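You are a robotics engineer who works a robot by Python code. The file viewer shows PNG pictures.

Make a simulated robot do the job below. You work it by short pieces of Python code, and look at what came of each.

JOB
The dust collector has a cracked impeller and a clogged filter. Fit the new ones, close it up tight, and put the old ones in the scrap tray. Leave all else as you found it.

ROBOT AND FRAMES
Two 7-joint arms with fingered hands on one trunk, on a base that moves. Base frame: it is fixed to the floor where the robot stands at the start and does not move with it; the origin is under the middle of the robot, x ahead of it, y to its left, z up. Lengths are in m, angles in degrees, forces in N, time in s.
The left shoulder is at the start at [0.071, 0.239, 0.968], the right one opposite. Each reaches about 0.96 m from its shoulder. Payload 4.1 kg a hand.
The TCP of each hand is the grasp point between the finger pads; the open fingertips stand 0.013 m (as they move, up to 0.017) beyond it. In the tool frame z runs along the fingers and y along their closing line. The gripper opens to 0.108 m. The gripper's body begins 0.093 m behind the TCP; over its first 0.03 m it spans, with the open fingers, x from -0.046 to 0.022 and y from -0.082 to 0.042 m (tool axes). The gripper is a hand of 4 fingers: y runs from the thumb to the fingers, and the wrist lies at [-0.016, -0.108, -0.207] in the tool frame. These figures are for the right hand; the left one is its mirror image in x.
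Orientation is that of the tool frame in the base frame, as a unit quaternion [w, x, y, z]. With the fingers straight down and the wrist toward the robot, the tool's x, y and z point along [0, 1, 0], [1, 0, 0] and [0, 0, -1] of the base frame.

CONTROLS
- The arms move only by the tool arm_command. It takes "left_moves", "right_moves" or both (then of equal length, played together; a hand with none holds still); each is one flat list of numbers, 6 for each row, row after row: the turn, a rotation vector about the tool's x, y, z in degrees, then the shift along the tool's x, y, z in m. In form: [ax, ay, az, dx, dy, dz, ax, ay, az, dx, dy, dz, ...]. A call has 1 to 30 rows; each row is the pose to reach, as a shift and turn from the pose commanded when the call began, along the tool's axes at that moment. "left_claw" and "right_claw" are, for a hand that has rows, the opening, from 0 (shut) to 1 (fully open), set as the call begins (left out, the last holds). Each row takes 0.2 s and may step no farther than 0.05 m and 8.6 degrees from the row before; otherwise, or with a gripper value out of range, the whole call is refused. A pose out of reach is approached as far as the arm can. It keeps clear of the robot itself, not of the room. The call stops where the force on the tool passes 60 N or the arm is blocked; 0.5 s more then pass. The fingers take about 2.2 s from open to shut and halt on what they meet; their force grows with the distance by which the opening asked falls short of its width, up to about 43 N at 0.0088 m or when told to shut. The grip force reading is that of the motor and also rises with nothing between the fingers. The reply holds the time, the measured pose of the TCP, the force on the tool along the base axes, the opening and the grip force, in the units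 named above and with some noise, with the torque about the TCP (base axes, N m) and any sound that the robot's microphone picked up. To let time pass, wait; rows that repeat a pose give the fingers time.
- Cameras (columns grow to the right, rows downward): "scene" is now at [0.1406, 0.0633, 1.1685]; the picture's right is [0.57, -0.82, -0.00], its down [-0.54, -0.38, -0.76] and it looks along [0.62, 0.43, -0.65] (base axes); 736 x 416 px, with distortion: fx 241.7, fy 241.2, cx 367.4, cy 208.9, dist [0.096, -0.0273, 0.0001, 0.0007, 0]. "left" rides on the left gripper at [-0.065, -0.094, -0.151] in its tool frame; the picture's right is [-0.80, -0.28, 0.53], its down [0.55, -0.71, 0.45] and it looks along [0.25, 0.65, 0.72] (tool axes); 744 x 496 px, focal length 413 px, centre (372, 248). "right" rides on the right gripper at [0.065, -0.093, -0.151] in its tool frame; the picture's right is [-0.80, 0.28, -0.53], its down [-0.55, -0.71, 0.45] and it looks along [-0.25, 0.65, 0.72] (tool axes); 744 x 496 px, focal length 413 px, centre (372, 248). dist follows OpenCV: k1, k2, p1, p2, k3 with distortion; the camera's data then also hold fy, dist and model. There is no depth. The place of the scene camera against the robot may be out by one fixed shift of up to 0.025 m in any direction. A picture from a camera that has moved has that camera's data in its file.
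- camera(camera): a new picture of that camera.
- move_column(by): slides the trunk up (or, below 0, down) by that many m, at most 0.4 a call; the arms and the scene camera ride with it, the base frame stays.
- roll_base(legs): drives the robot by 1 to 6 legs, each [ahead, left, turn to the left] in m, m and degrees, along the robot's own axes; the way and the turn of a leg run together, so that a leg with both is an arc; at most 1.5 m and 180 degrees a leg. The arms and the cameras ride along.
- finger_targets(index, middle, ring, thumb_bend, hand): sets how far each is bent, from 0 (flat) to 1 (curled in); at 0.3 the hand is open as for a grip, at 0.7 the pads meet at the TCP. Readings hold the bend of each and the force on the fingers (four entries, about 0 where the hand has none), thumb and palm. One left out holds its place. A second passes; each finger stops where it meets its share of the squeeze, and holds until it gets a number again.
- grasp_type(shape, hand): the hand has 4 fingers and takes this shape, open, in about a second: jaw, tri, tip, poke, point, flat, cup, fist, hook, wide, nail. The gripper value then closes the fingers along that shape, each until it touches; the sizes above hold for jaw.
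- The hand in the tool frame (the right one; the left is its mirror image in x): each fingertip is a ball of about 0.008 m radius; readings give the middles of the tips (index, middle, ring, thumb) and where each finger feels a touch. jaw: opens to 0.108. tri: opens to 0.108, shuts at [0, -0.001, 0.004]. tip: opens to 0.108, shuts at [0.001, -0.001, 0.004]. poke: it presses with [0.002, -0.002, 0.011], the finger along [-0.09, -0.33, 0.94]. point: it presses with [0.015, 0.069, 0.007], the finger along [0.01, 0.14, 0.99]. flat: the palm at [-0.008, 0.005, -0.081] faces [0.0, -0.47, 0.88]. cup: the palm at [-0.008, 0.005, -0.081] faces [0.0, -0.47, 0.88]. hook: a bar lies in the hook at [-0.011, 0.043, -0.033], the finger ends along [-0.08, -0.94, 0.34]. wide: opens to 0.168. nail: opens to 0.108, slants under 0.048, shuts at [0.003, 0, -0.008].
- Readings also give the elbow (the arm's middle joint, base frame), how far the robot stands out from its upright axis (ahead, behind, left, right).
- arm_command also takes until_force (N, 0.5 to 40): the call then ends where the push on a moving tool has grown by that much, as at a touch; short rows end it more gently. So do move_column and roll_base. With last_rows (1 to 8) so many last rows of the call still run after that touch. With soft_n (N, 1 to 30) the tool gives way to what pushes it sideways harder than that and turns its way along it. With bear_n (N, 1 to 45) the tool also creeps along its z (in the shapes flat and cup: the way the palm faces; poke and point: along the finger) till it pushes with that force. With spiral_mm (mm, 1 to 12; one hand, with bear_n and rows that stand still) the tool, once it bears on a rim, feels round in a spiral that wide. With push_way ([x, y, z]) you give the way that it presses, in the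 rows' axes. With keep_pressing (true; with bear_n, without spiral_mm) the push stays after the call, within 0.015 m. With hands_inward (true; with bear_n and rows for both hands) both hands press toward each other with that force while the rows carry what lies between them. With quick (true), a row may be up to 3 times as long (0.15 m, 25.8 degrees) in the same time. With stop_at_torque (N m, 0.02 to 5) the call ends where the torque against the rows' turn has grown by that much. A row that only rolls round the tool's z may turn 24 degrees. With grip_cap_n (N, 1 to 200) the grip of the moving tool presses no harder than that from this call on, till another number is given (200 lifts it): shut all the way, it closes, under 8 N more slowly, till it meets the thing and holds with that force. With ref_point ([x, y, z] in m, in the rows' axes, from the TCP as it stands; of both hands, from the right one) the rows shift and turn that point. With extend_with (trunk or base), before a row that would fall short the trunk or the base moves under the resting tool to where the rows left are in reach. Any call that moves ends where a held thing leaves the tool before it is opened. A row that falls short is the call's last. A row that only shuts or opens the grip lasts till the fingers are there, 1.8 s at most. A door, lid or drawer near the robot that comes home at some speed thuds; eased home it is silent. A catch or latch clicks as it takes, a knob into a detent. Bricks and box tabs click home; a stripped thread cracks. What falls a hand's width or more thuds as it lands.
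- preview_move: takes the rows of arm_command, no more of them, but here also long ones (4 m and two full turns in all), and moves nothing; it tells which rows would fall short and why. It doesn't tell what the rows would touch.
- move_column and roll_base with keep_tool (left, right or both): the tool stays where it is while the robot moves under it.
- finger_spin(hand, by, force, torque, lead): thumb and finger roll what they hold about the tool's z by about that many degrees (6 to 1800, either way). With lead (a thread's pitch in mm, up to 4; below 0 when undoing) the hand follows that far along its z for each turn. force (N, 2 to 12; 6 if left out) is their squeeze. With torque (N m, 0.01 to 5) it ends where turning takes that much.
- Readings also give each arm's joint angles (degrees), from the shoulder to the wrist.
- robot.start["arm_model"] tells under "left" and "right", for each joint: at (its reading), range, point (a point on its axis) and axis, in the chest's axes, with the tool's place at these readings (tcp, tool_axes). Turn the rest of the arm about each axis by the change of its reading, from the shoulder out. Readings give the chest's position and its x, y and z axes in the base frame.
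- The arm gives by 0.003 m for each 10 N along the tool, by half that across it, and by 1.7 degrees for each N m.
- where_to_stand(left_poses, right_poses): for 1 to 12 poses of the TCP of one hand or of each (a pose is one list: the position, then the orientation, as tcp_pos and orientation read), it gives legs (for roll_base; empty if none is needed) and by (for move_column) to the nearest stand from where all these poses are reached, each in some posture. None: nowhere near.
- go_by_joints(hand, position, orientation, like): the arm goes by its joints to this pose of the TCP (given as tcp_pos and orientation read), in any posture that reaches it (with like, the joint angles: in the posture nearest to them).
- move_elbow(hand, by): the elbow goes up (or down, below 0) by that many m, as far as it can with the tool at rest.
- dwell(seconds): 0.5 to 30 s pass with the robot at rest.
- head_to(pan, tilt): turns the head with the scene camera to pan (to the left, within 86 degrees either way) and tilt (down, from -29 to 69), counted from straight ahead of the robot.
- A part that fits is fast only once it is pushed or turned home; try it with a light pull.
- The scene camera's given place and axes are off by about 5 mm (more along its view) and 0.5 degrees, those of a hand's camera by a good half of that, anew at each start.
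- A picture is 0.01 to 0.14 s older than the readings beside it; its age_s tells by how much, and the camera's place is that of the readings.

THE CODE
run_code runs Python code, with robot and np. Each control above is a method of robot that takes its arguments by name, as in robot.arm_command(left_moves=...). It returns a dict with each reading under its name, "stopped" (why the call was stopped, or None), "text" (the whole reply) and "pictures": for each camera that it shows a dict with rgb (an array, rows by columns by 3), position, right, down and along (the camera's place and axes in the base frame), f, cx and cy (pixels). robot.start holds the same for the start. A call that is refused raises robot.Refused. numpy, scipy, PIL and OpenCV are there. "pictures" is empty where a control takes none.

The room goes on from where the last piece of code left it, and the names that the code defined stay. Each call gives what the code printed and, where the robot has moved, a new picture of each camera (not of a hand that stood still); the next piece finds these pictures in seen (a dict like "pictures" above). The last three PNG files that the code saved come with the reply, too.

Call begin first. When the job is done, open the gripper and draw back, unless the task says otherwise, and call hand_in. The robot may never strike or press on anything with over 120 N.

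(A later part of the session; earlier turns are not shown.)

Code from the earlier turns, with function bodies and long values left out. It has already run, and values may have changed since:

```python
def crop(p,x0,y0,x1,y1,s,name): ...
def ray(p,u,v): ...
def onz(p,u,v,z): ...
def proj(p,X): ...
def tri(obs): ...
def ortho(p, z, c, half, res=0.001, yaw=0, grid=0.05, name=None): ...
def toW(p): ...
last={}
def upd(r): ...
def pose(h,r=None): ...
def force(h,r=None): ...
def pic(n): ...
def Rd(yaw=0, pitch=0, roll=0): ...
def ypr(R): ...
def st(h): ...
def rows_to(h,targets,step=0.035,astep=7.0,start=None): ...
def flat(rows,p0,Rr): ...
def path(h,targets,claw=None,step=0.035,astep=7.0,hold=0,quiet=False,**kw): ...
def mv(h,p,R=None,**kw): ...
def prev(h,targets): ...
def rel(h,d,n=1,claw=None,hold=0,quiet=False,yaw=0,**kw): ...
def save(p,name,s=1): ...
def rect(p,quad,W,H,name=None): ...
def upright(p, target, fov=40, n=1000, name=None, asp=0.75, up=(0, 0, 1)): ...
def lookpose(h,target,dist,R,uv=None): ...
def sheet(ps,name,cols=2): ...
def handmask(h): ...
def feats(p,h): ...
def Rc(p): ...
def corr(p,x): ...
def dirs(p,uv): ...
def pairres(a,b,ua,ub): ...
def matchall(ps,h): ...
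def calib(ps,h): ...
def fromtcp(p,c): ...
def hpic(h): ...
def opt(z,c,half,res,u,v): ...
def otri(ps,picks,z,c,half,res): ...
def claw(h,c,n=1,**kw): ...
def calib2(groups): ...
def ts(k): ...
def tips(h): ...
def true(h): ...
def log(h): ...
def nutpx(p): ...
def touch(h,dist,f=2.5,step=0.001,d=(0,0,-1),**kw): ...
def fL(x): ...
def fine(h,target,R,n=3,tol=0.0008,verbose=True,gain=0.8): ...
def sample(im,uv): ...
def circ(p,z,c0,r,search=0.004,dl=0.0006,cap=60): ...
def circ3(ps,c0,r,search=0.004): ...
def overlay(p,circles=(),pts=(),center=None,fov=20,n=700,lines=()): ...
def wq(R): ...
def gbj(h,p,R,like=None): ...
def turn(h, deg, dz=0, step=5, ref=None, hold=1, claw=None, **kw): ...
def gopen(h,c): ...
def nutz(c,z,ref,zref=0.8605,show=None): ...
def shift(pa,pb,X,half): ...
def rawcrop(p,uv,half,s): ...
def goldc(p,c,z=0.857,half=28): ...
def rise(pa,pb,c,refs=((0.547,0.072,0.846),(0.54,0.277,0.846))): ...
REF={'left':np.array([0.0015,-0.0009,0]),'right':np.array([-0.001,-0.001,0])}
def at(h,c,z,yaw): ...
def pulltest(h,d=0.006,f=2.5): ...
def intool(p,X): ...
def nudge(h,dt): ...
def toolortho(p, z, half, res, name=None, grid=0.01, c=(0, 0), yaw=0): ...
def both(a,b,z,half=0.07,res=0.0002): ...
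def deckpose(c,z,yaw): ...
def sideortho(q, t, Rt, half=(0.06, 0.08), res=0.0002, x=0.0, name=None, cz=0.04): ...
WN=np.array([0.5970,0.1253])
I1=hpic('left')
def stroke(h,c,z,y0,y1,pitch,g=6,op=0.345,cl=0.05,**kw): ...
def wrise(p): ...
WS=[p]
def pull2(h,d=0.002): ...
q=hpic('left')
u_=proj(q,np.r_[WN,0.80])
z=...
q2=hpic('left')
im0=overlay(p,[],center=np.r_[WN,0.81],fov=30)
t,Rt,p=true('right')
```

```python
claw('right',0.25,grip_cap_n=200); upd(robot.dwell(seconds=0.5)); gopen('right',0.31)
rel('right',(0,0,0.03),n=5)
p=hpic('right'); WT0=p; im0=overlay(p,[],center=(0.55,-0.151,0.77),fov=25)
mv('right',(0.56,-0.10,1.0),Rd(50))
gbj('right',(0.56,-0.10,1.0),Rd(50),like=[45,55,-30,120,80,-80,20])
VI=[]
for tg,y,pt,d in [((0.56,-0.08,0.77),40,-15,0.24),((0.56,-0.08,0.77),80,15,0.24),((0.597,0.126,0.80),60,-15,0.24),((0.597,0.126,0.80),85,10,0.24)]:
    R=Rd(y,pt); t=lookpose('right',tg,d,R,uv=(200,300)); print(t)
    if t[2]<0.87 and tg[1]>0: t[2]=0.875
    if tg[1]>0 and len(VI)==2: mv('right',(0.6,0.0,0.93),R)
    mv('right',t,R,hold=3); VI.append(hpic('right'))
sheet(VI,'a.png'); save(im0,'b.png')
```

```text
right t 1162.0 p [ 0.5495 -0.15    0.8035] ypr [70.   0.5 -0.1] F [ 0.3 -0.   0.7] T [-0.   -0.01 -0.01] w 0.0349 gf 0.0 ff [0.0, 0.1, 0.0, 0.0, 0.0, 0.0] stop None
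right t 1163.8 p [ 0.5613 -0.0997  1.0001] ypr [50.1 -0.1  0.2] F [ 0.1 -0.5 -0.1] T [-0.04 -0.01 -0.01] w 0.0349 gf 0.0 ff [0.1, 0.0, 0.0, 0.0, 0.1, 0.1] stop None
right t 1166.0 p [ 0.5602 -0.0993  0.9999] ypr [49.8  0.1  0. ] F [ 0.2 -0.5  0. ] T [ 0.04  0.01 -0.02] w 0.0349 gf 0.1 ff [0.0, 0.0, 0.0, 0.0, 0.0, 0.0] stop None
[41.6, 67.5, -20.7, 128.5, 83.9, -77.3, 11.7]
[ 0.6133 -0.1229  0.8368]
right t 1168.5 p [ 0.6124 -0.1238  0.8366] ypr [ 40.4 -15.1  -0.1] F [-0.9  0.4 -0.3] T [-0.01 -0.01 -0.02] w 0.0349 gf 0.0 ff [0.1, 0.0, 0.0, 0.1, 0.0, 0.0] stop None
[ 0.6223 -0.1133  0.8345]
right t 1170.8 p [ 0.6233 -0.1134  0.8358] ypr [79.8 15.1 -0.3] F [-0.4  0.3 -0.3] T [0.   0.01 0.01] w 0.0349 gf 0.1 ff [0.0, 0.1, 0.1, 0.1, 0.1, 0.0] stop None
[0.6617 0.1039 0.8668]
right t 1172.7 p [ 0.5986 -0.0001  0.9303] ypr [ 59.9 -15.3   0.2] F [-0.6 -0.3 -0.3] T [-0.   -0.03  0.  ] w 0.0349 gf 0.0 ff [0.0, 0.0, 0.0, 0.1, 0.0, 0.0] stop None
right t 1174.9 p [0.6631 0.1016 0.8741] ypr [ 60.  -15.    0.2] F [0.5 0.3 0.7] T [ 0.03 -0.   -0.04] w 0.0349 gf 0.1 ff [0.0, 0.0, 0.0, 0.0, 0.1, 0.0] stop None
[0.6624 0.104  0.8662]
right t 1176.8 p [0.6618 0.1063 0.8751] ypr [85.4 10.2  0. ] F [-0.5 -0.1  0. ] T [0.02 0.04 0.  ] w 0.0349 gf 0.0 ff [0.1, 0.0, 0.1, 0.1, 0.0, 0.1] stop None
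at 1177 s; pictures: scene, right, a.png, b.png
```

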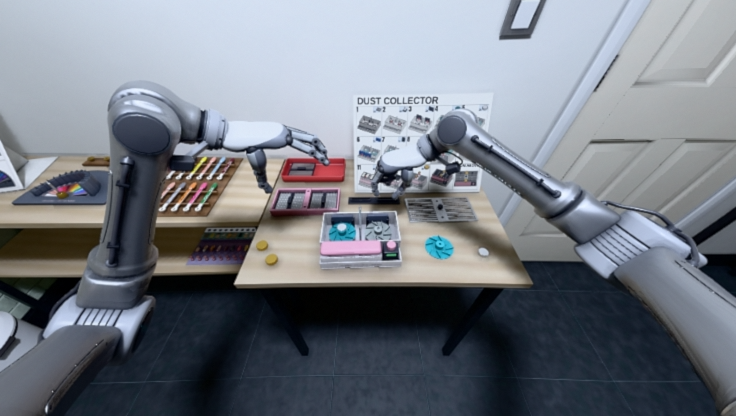

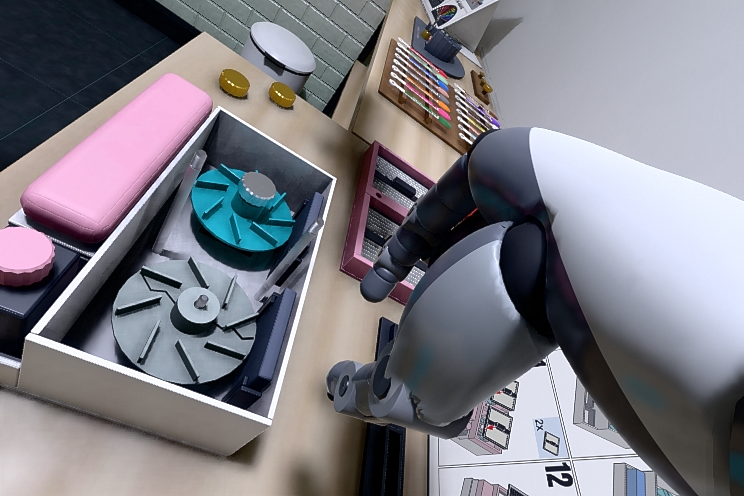

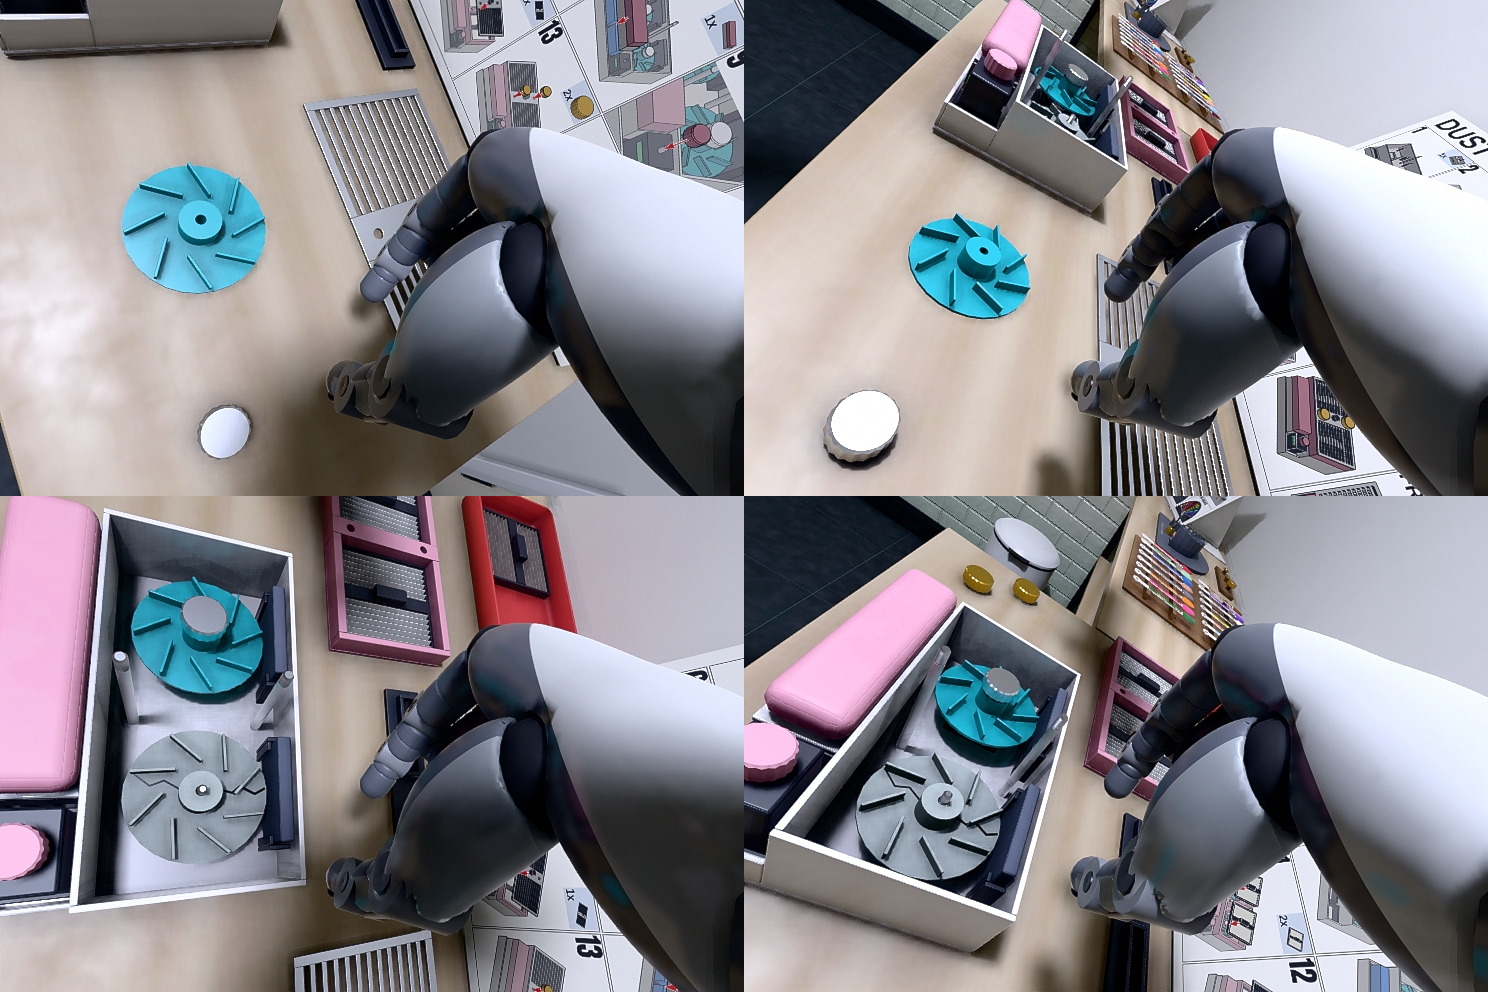

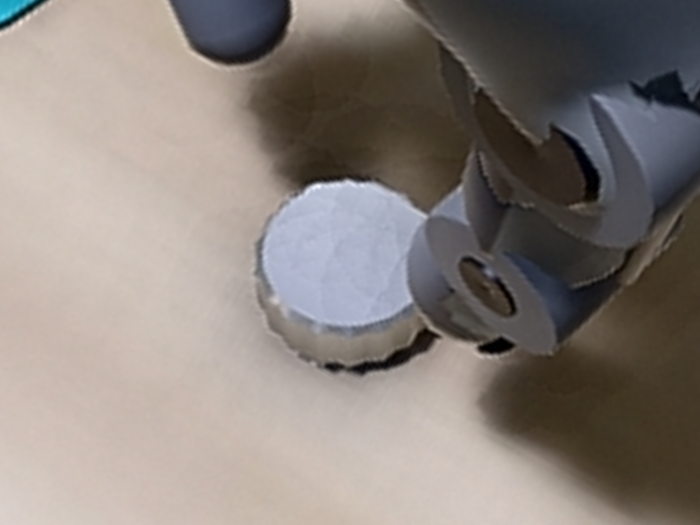

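```python
print('white nut',circ3(VI[:2],(0.549,-0.151,0.773),0.0113,0.004))
X,e=tri([(VI[0],200,219),(VI[1],983-744,251)]); print('new hole',X,e)
print('new hub',circ3(VI[:2],X,0.0108,0.002)); NH=X
print('new disc',circ3(VI[:2],np.r_[X[:2],0.764],0.038,0.003))
X,e=tri([(VI[2],202,789-496),(VI[3],947-744,795-496)]); print('shaft top',X,e); SH=X
print('old hub',circ3(VI[2:],np.r_[X[:2],0.803],0.0108,0.002))
print('old disc',circ3(VI[2:],np.r_[X[:2],0.786],0.038,0.003))
sheet([ortho(VI[0],NH[2],NH,0.045,0.00013,grid=0.01),ortho(VI[2],0.803,SH,0.045,0.00013,grid=0.01)],'a.png')
sheet([upright(VI[1],NH,25,700),upright(VI[3],SH,35,700),upright(VI[1],(0.549,-0.151,0.77),15,700),upright(VI[2],SH,35,700)],'b.png')
```

```text
white nut (array([ 0.5501, -0.151 ,  0.7708]), [0.0004, 0.0004])
new hole [ 0.57   -0.0412  0.7744] [0.0007, 0.0007]
new hub (array([ 0.57  , -0.0414,  0.7752]), [0.0006, 0.0006])
new disc (array([ 0.5698, -0.0421,  0.7618]), [0.0007, 0.0007])
shaft top [0.5972 0.1249 0.811 ] [0.0001, 0.0001]
old hub (array([0.5971, 0.1255, 0.8044]), [0.0, 0.0])
old disc (array([0.5973, 0.1252, 0.7905]), [0.0001, 0.0001])
at 1177 s; pictures: a.png, b.png
```

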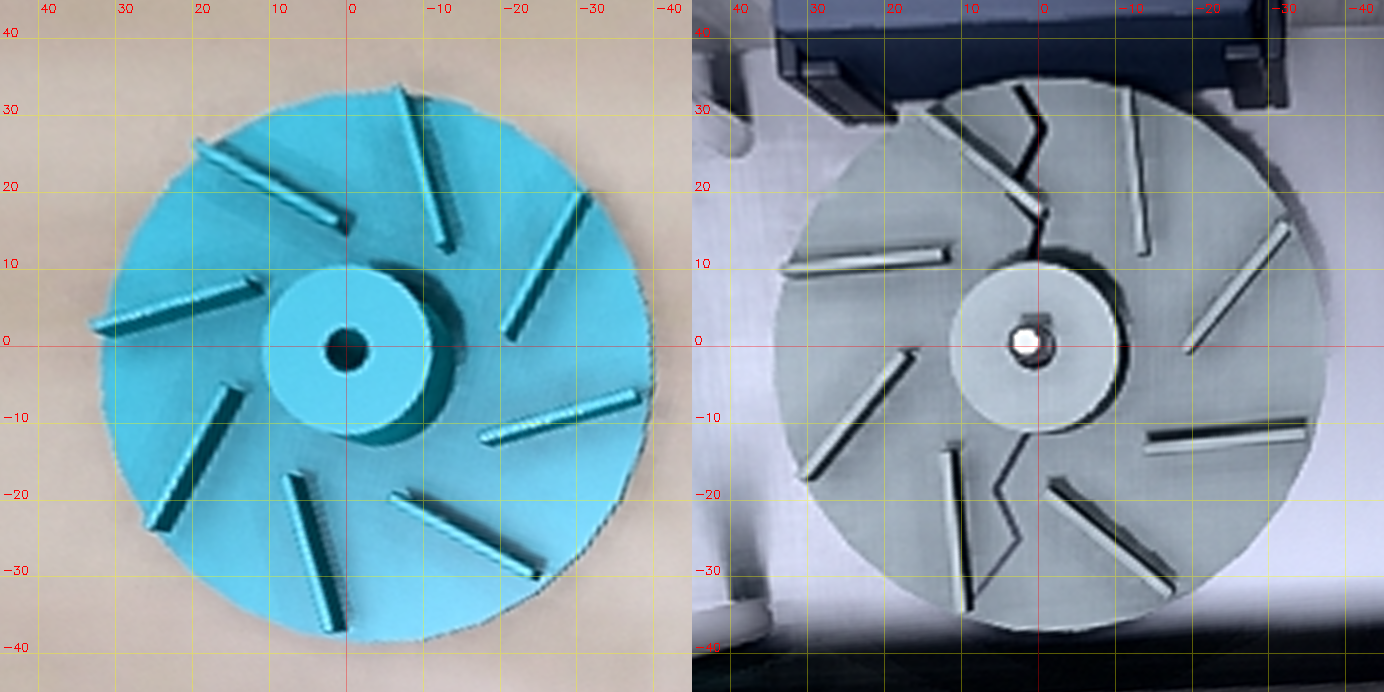

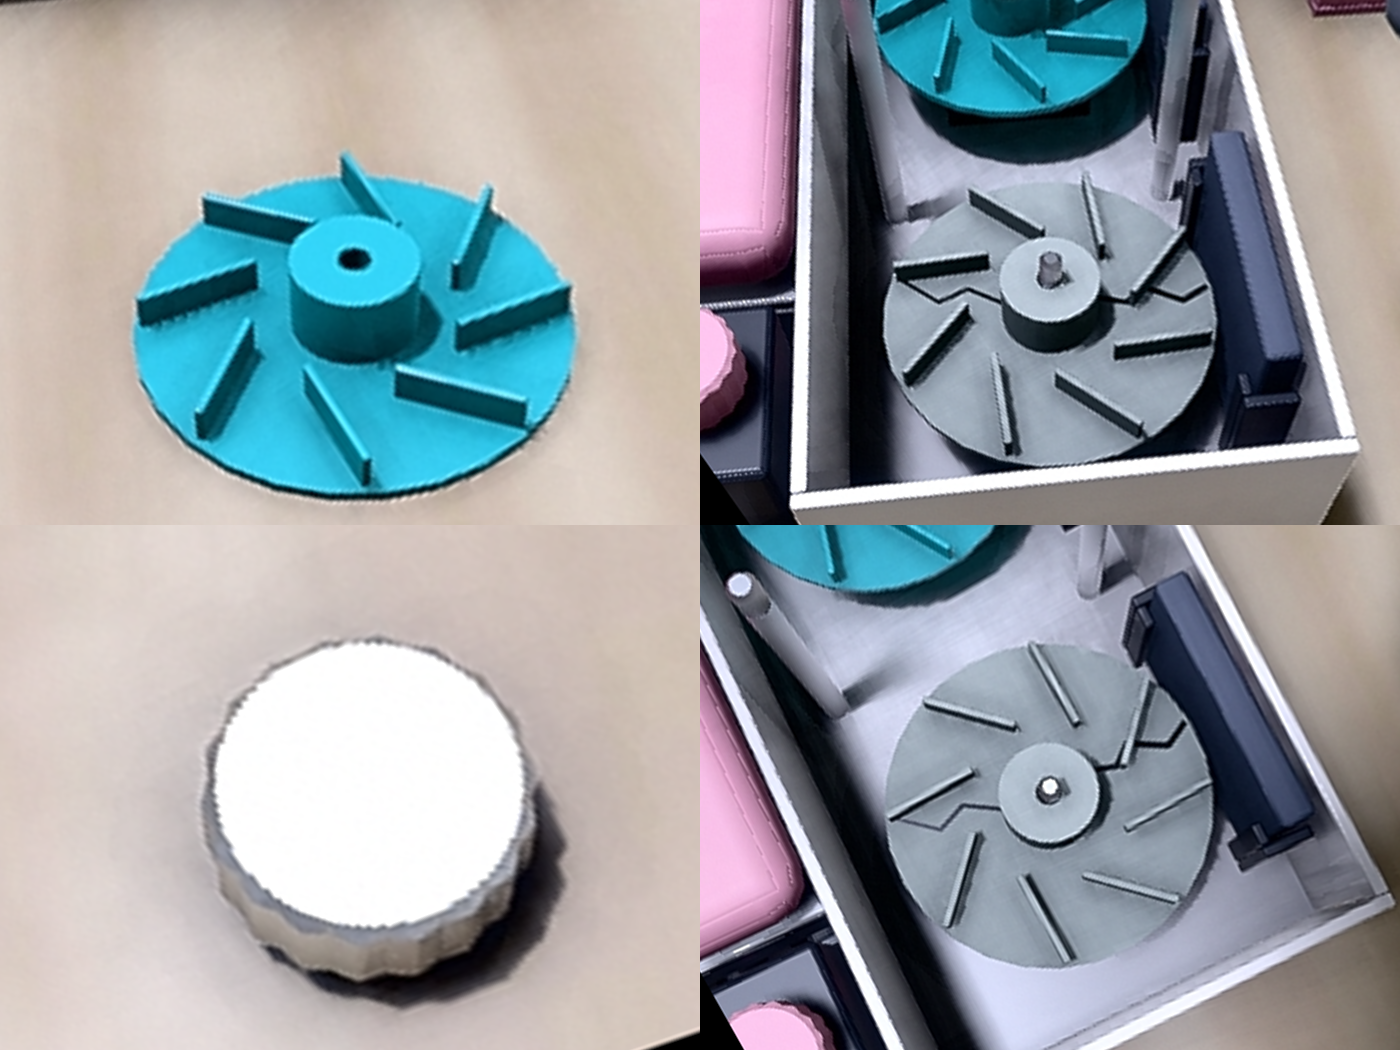

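```python
SH=np.array([0.5972,0.1251])
mv('right',(0.62,-0.02,0.96),Rd(60,0))
R=Rd(35,20); t=lookpose('right',(0.597,0.126,0.81),0.36,R,uv=(190,280)); print(t); OBSR=(t,R)
mv('right',t+[0,-0.03,0],R)
mv('left',(0.58,0.38,1.03),Rd(-60))
upd(robot.grasp_type(shape='tip',hand='left'))
gbj('left',(0.58,0.38,1.03),Rd(-60),like=[47,65,-22,120,92,-80,5])
REF['left']=np.array([0.0003,-0.0005,0])
mv('left',*at('left',SH,0.90,-64),claw=0.27); gopen('left',0.27); print(last['left_fingertips'],last['left_grip_width'])
p=fine('left',*at('left',SH,0.85,-64),n=2)
p=fine('left',*at('left',SH,0.826,-64),n=2)
X,s=circ(p,0.8044,SH,0.0108,0.004); print(X,intool(p,X)*1000)
q=hpic('right')
sheet([overlay(p,[(X,0.0108)],center=X,fov=35),upright(q,(0.597,0.126,0.82),22,700)],'a.png')
```

```text
right t 1178.9 p [ 0.6204 -0.0184  0.962 ] ypr [60.1 -0.2 -0.2] F [ 1.1 -0.2  0.4] T [-0.01  0.03 -0.01] w 0.0349 gf 0.1 ff [0.0, 0.0, 0.0, 0.1, 0.0, 0.0] stop None
[ 0.549  -0.01    0.9514]
right t 1180.5 p [ 0.5476 -0.0402  0.9494] ypr [34.8 20.2  0.2] F [ 0.6  0.1 -0.5] T [0.01 0.02 0.  ] w 0.0349 gf 0.0 ff [0.1, 0.1, 0.0, 0.0, 0.1, 0.0] stop None
left t 1181.5 p [0.5774 0.3817 1.0319] ypr [-60.   -0.5  -0.2] F [-0.4 -0.9 -0.2] T [ 0.02 -0.01  0.  ] w 0.1205 gf 0.0 ff [0.0, 0.1, 0.0, 0.1, 0.0, 0.0] stop None
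left t 1184.3 p [0.5801 0.3799 1.0295] ypr [-60.1  -0.    0. ] F [0.7 0.1 0. ] T [ 0.01 -0.   -0.02] w 0.1003 gf 0.1 ff [0.0, 0.1, 0.0, 0.0, 0.0, 0.1] stop None
[50.1, 63.9, -22.6, 121.0, 91.9, -81.0, 1.1]
left t 1187.1 p [0.5983 0.1246 0.9012] ypr [-63.7  -0.2   0.2] F [ 0.9 -0.5  0.6] T [-0.    0.02  0.01] w 0.0277 gf 0.1 ff [0.0, 0.1, 0.0, 0.0, 0.0, 0.1] stop None
[[0.0, 0.0214, 0.0037], [0.0099, -0.0043, -0.0511], [0.0268, -0.0077, -0.0599], [0.0008, -0.0221, 0.0031]] 0.0277
left true [0.5971 0.126  0.8502] err mm [ 0.1 -1.5 -0.2] ypr [-63.8  -0.1   0.2] F [ 1.3 -0.   0.2] it 2
left true [0.5972 0.1247 0.8263] err mm [-0.1 -0.1 -0.3] ypr [-63.7  -0.    0.1] F [-0.   0.4  0. ] it 2
[0.5972 0.1273 0.8044] [ 1.111  -2.4149 21.9462]
at 1190 s; pictures: scene, right, left, a.png
```

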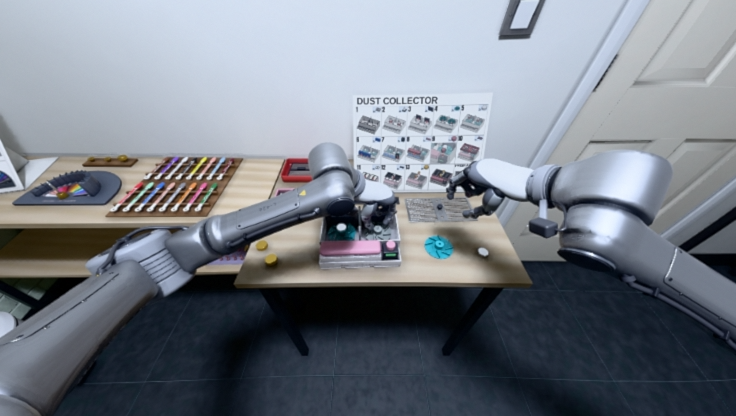

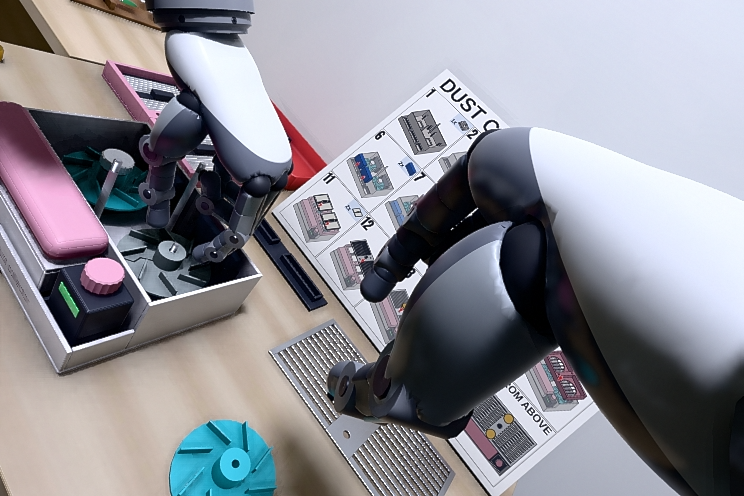

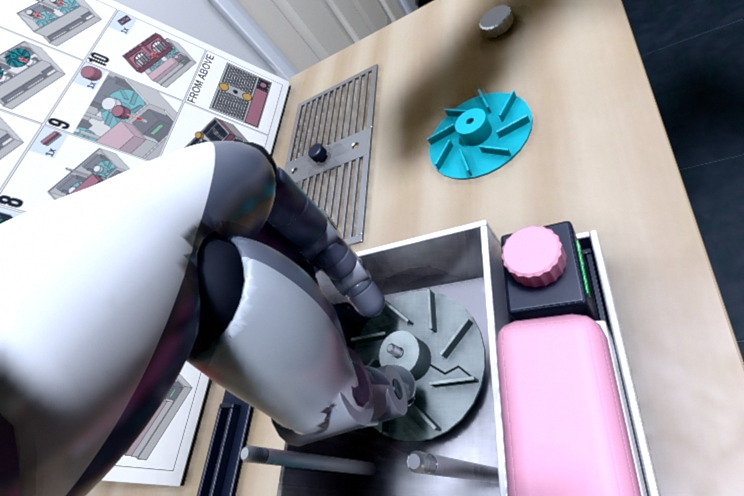

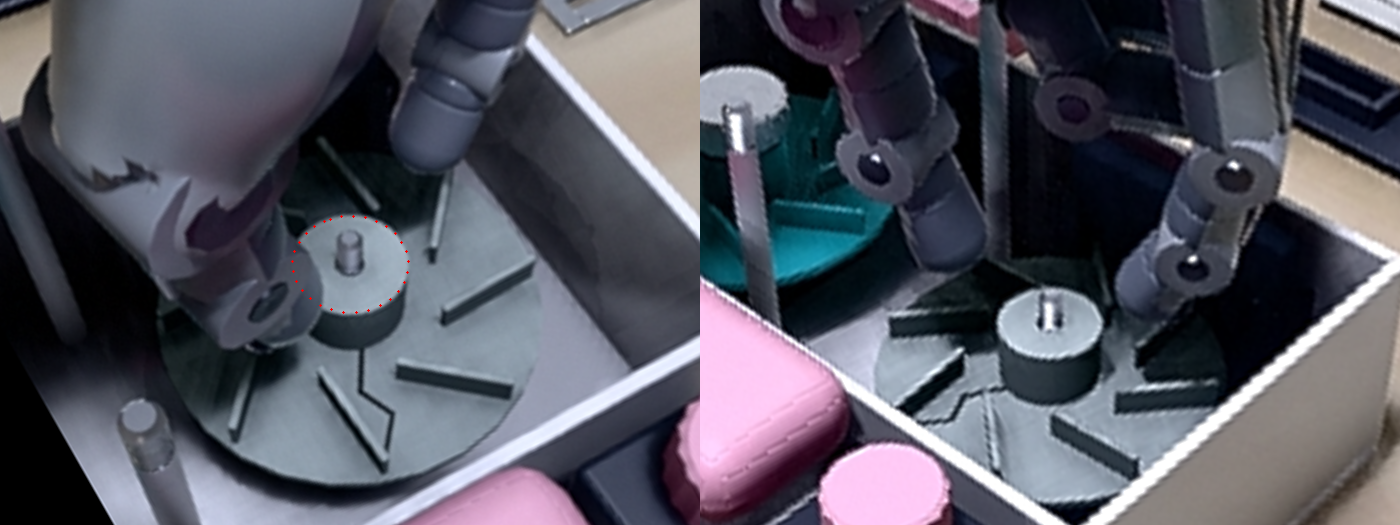

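```python
nudge('left',(0.0008,-0.0004,0.008))
touch('left',0.017,2.0)
p=hpic('left'); q=hpic('right'); print(p['ttrue'],pose('left')[0])
X,s=circ(p,0.8044,SH,0.0108,0.004); print(X,intool(p,X)*1000)
sheet([overlay(p,[(X,0.0108)],center=X,fov=35),upright(q,(0.597,0.126,0.81),16,700)],'a.png')
```

```text
left t 1193.9 p [0.5983 0.1266 0.8085] ypr [-63.8  -0.1   0. ] F [-0.4 -0.2  0.4] T [ 0.04 -0.02  0.01] w 0.0292 gf 0.0 ff [0.1, 0.0, 0.0, 0.0, 0.3, 0.1] stop stopped in row 12 (left hand): the force on the tool changed by as much as was asked; the commanded pose now lies on the row's line, as far along as the tool got
[0.5981 0.1251 0.8091] [0.5983 0.1266 0.8085]
[0.5967 0.1271 0.8044] [-0.396  -2.3898  4.6962]
at 1194 s; pictures: scene, left, a.png
```

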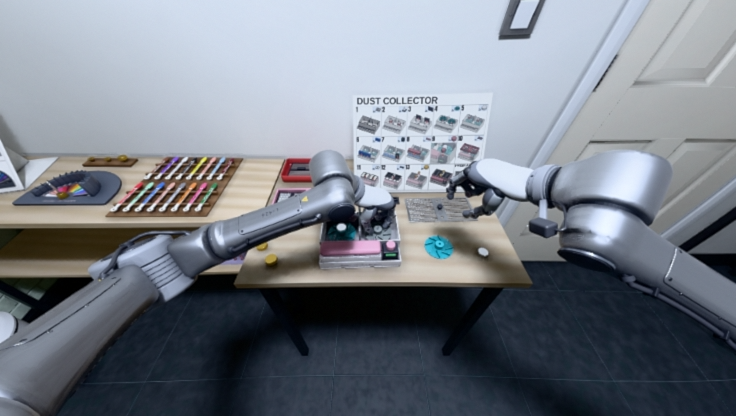

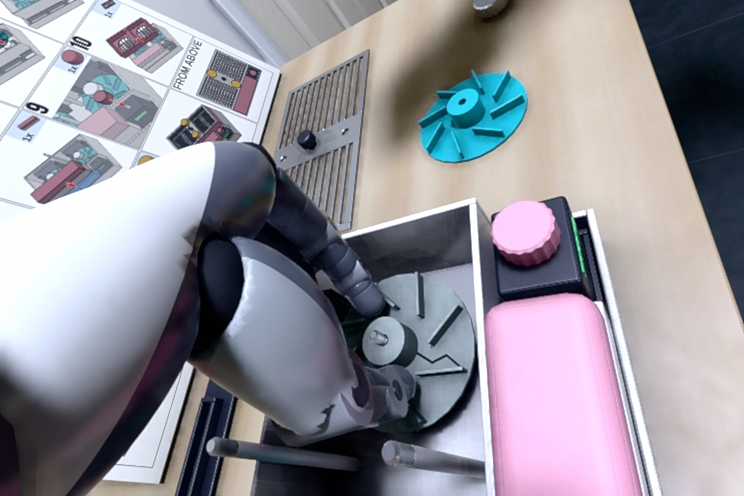

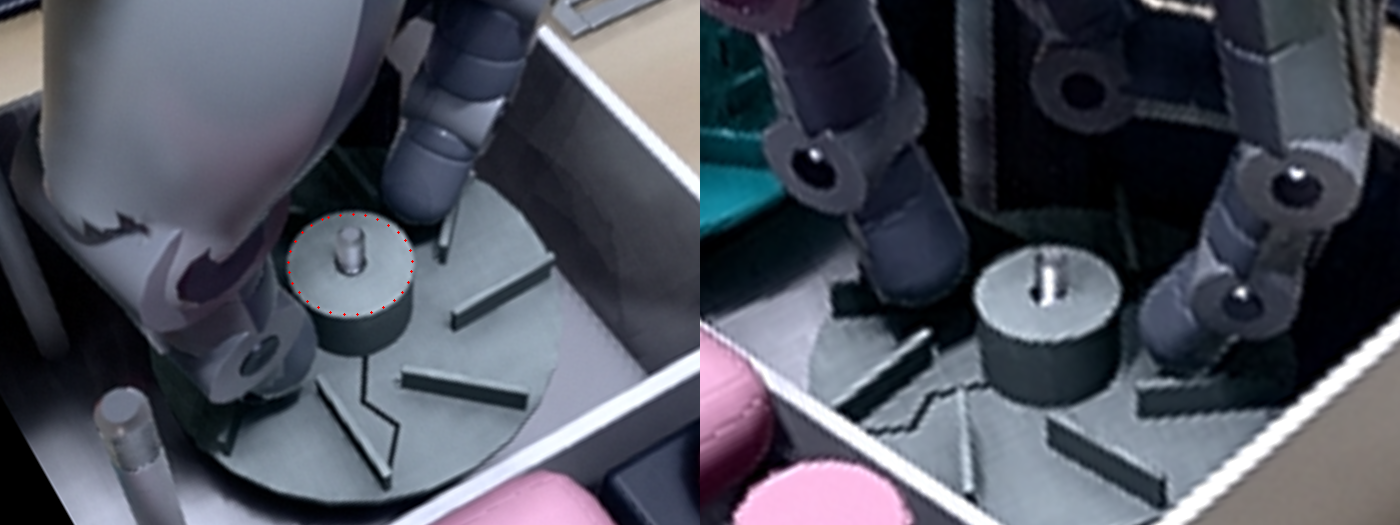

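```python
r=claw('left',0.05,n=6,grip_cap_n=5,bear_n=3); st('left'); print(last.get('left_touch'),last['left_fingertips'])
r=claw('left',0.05,n=6,bear_n=3); st('left'); print(last.get('left_touch'),last['left_fingertips'])
p=hpic('left'); q=hpic('right'); print(p['ttrue'],pose('left')[0])
sheet([overlay(p,[],center=X,fov=35),upright(q,(0.597,0.126,0.81),16,700)],'a.png')
```

```text
left t 1196.3 p [0.5991 0.1253 0.8066] ypr [-63.8  -0.1   0.2] F [-0.1 -0.4  2.8] T [0. 0. 0.] w 0.017 gf 5.2 ff [5.5, 0.0, 0.0, 0.0, 4.4, 0.0] stop None
[[-0.0011, 0.011, 0.0056], None, None, [0.0023, -0.012, 0.0022]] [[-0.0012, 0.0161, 0.004], [0.008, -0.0032, -0.0617], [0.0271, -0.0064, -0.0699], [-0.0001, -0.0183, 0.0026]]
left t 1197.7 p [0.5991 0.1253 0.8064] ypr [-63.8  -0.1   0.2] F [-0.4 -0.5  4. ] T [0.03 0.02 0.01] w 0.017 gf 5.6 ff [5.6, 0.1, 0.0, 0.0, 5.0, 0.0] stop None
[[-0.0015, 0.011, 0.0063], None, None, [0.0022, -0.0123, 0.0039]] [[-0.0012, 0.0161, 0.004], [0.008, -0.0032, -0.0617], [0.0271, -0.0064, -0.0699], [-0.0001, -0.0183, 0.0026]]
[0.5974 0.1255 0.8074] [0.5991 0.1253 0.8064]
at 1198 s; pictures: scene, left, a.png
```

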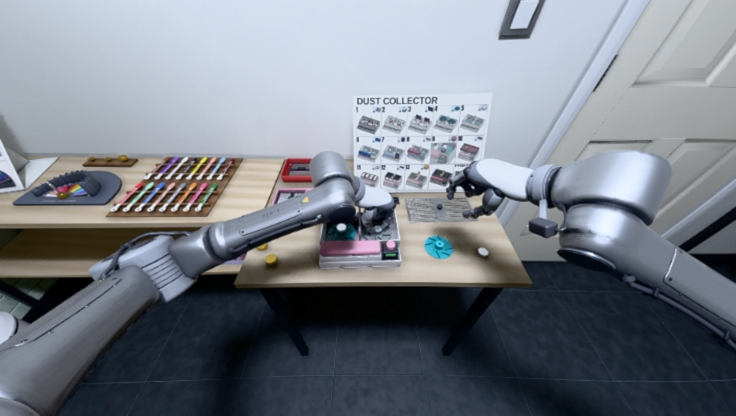

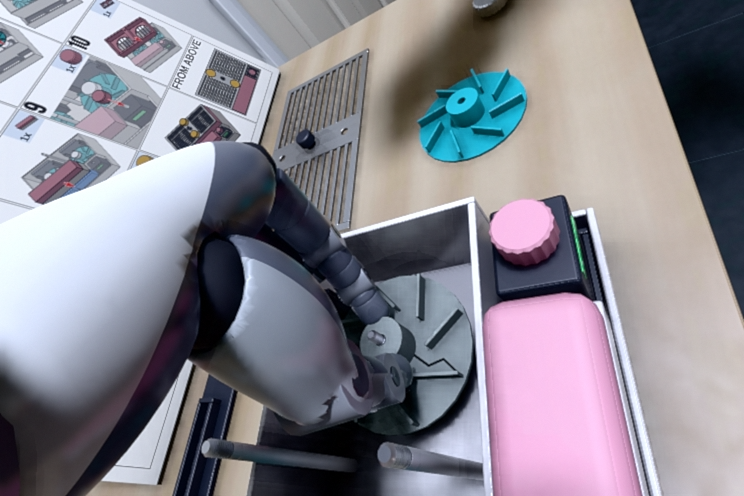

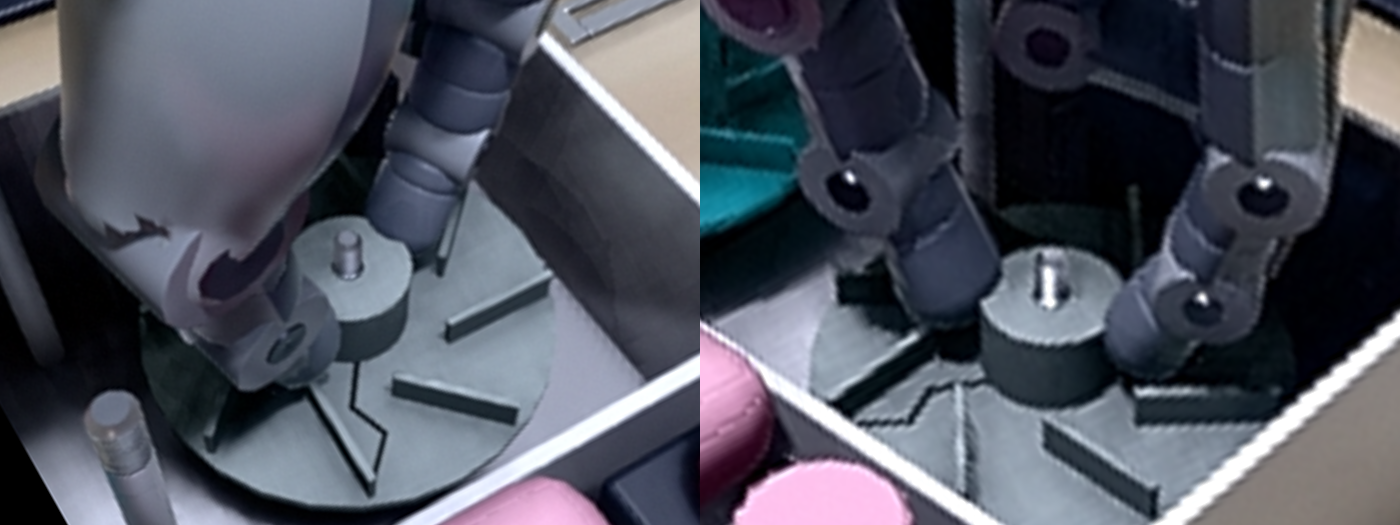

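```python
OP0=p; OQ0=q
rel('left',(0,0,0.006),n=8,hold=3); print(last.get('left_touch'))
p=hpic('left'); q=hpic('right'); print(p['ttrue'])
sheet([overlay(p,[],center=X,fov=35),upright(q,(0.597,0.126,0.81),16,700)],'a.png')
```

```text
left t 1200.0 p [0.5989 0.1262 0.8123] ypr [-63.8  -0.1   0. ] F [ 0.6 -0.9  0.5] T [-0.01  0.01  0.02] w 0.0166 gf 5.1 ff [5.0, 0.0, 0.1, 0.0, 3.4, 0.1] stop None
[[-0.0015, 0.011, 0.0064], None, None, [0.0023, -0.0112, 0.0038]]
[0.5967 0.1246 0.8117]
at 1200 s; pictures: scene, left, a.png
```

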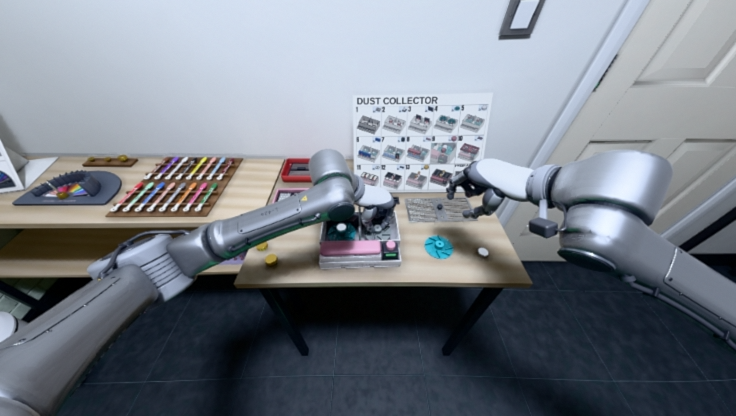

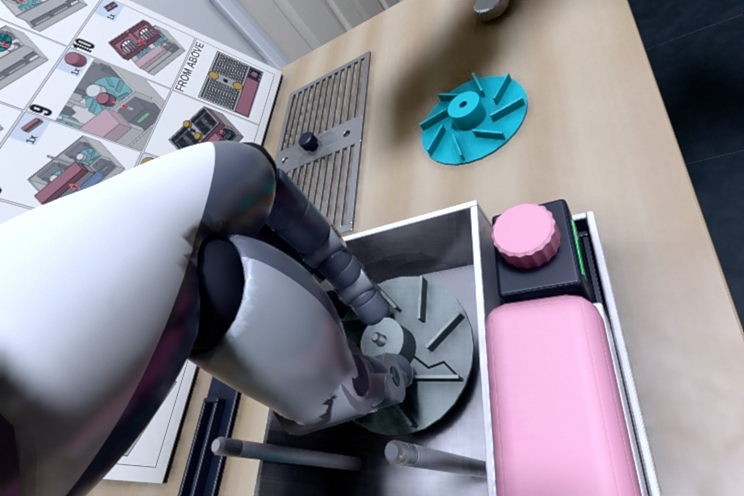

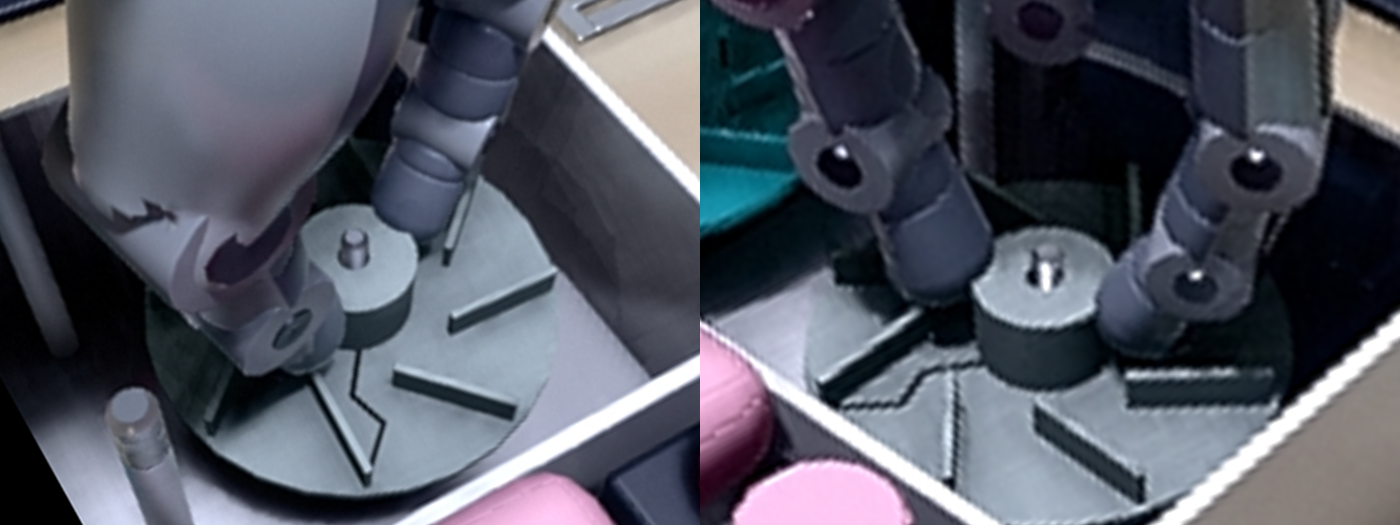

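```python
ims=[]; OQ=[]
for d in (0.007,0.008,0.008):
    F=force('left'); c=np.clip(F[:2]*0.0003,-0.0006,0.0006)
    rel('left',(c[0],c[1],d),n=8,hold=3); print(last.get('left_touch'))
    p=hpic('left'); q=hpic('right'); OQ.append((p,q)); print(p['ttrue'])
    ims+= [overlay(p,[],center=X,fov=35),upright(q,(0.597,0.126,0.81),16,700)]
    if force('left')[2]<-0.9: break
sheet(ims,'a.png')
```

```text
left t 1202.3 p [0.5979 0.1264 0.8188] ypr [-63.8  -0.1   0. ] F [-0.8 -0.2 -0.1] T [ 0.02  0.   -0.03] w 0.0165 gf 4.7 ff [5.0, 0.0, 0.0, 0.1, 3.5, 0.0] stop None
[[-0.0006, 0.0109, 0.0056], None, None, [0.0023, -0.0108, 0.0042]]
[0.5975 0.1259 0.8181]
left t 1204.6 p [0.5989 0.1265 0.8269] ypr [-63.8  -0.1   0. ] F [-0.1 -0.4 -1.1] T [0.   0.01 0.03] w 0.0169 gf 5.2 ff [6.1, 0.0, 0.0, 0.0, 4.1, 0.0] stop None
[[-0.0009, 0.0123, 0.0061], None, None, [0.0017, -0.0105, 0.0042]]
[0.5981 0.1261 0.8262]
at 1205 s; pictures: scene, left, a.png
```

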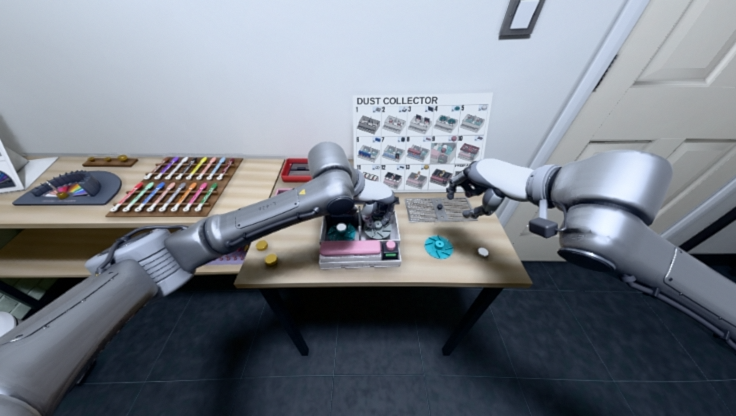

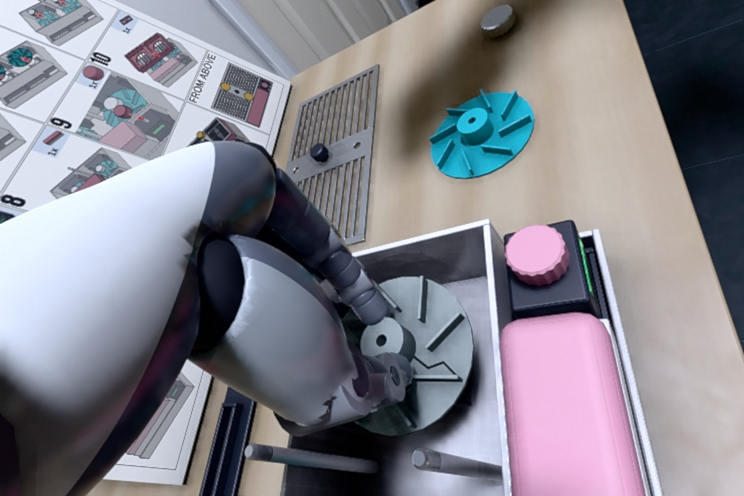

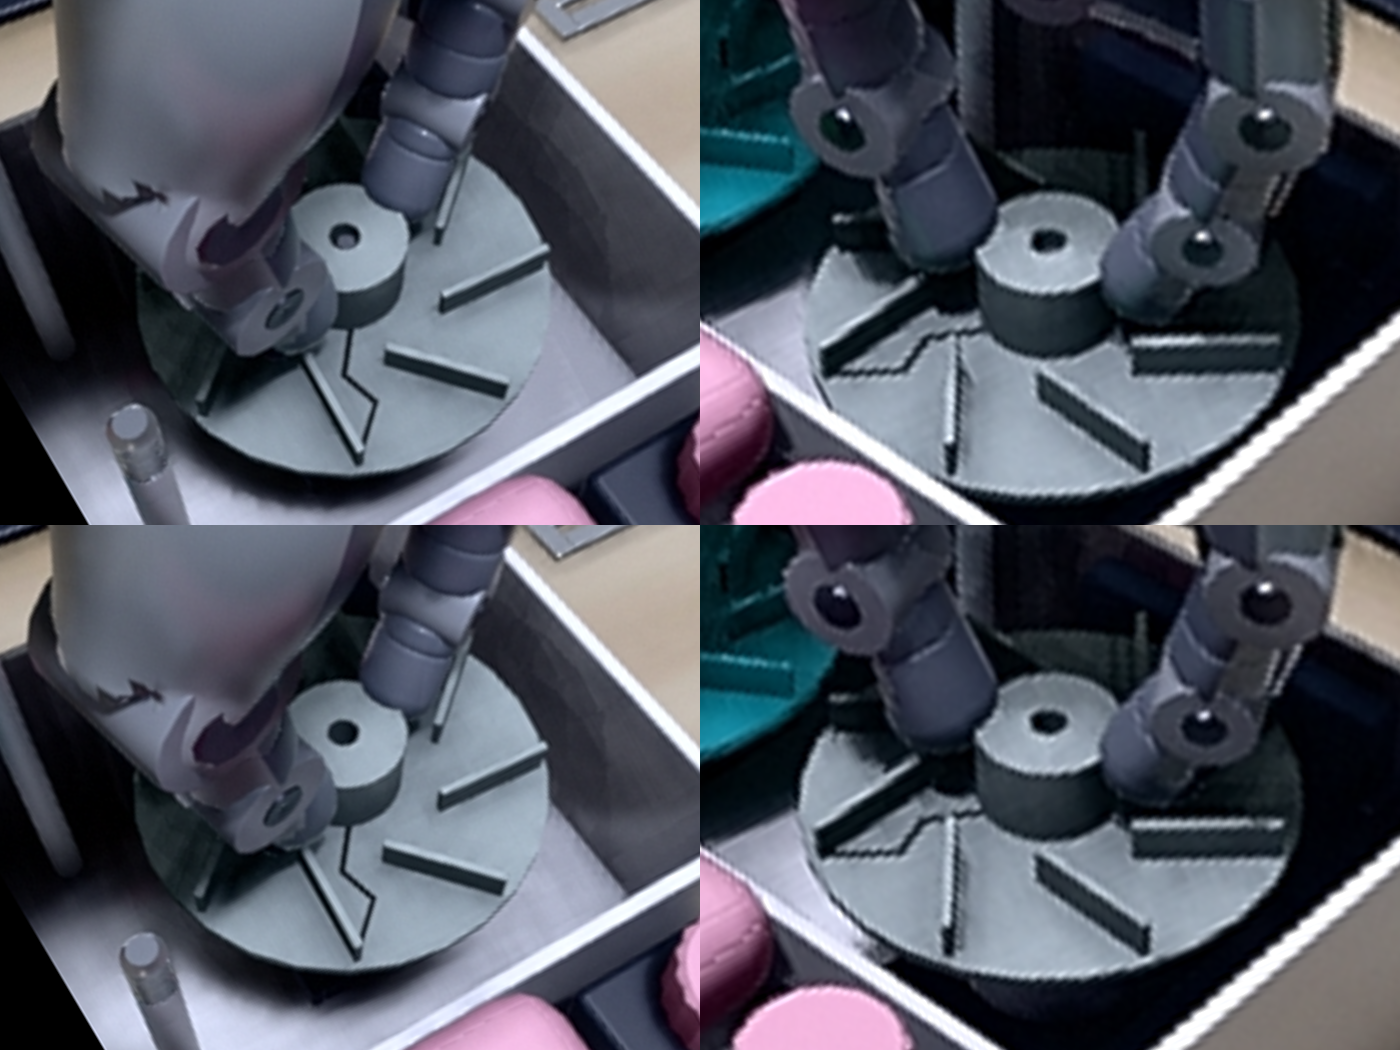

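```python
upd(robot.dwell(seconds=3)); st('left')
ims=[]
for d in (0.006,0.012):
    rel('left',(0,-0.0003,d),n=8,hold=2); upd(robot.dwell(seconds=2)); st('left')
    p=hpic('left'); q=hpic('right'); OQ.append((p,q)); print(p['ttrue'])
    ims+= [overlay(p,[],center=X,fov=35),upright(q,(0.597,0.126,0.81),16,700)]
    if force('left')[2]<-0.9: break
sheet(ims,'a.png')
```

```text
left t 1207.6 p [0.5989 0.1265 0.8268] ypr [-63.8  -0.1   0. ] F [-0.6 -0.3 -0.3] T [ 0.01 -0.01 -0.02] w 0.0174 gf 4.8 ff [5.8, 0.0, 0.0, 0.0, 4.0, 0.0] stop None
left t 1209.8 p [0.5992 0.1249 0.8332] ypr [-63.8  -0.1   0. ] F [ 0.5 -0.3 -1.2] T [ 0.01 -0.02 -0.03] w 0.0186 gf 4.5 ff [6.1, 0.0, 0.1, 0.1, 3.9, 0.0] stop None
left t 1211.8 p [0.5992 0.1249 0.8332] ypr [-63.8  -0.1   0. ] F [ 0.2  0.5 -0.8] T [ 0.    0.01 -0.01] w 0.0186 gf 5.7 ff [6.0, 0.0, 0.0, 0.0, 3.7, 0.0] stop None
[0.5991 0.1248 0.8327]
left t 1213.9 p [0.5973 0.1245 0.846 ] ypr [-63.8  -0.1   0. ] F [ 0.6 -0.9 -0.2] T [-0.03 -0.01 -0.02] w 0.0186 gf 5.0 ff [5.9, 0.1, 0.0, 0.0, 3.9, 0.1] stop None
left t 1215.9 p [0.5973 0.1246 0.8458] ypr [-63.8  -0.1   0. ] F [-0.7  0.2 -1. ] T [-0.02 -0.    0.01] w 0.0186 gf 5.2 ff [6.0, 0.1, 0.0, 0.1, 3.7, 0.1] stop None
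[0.5981 0.124  0.8459]
at 1216 s; pictures: scene, left, a.png
```

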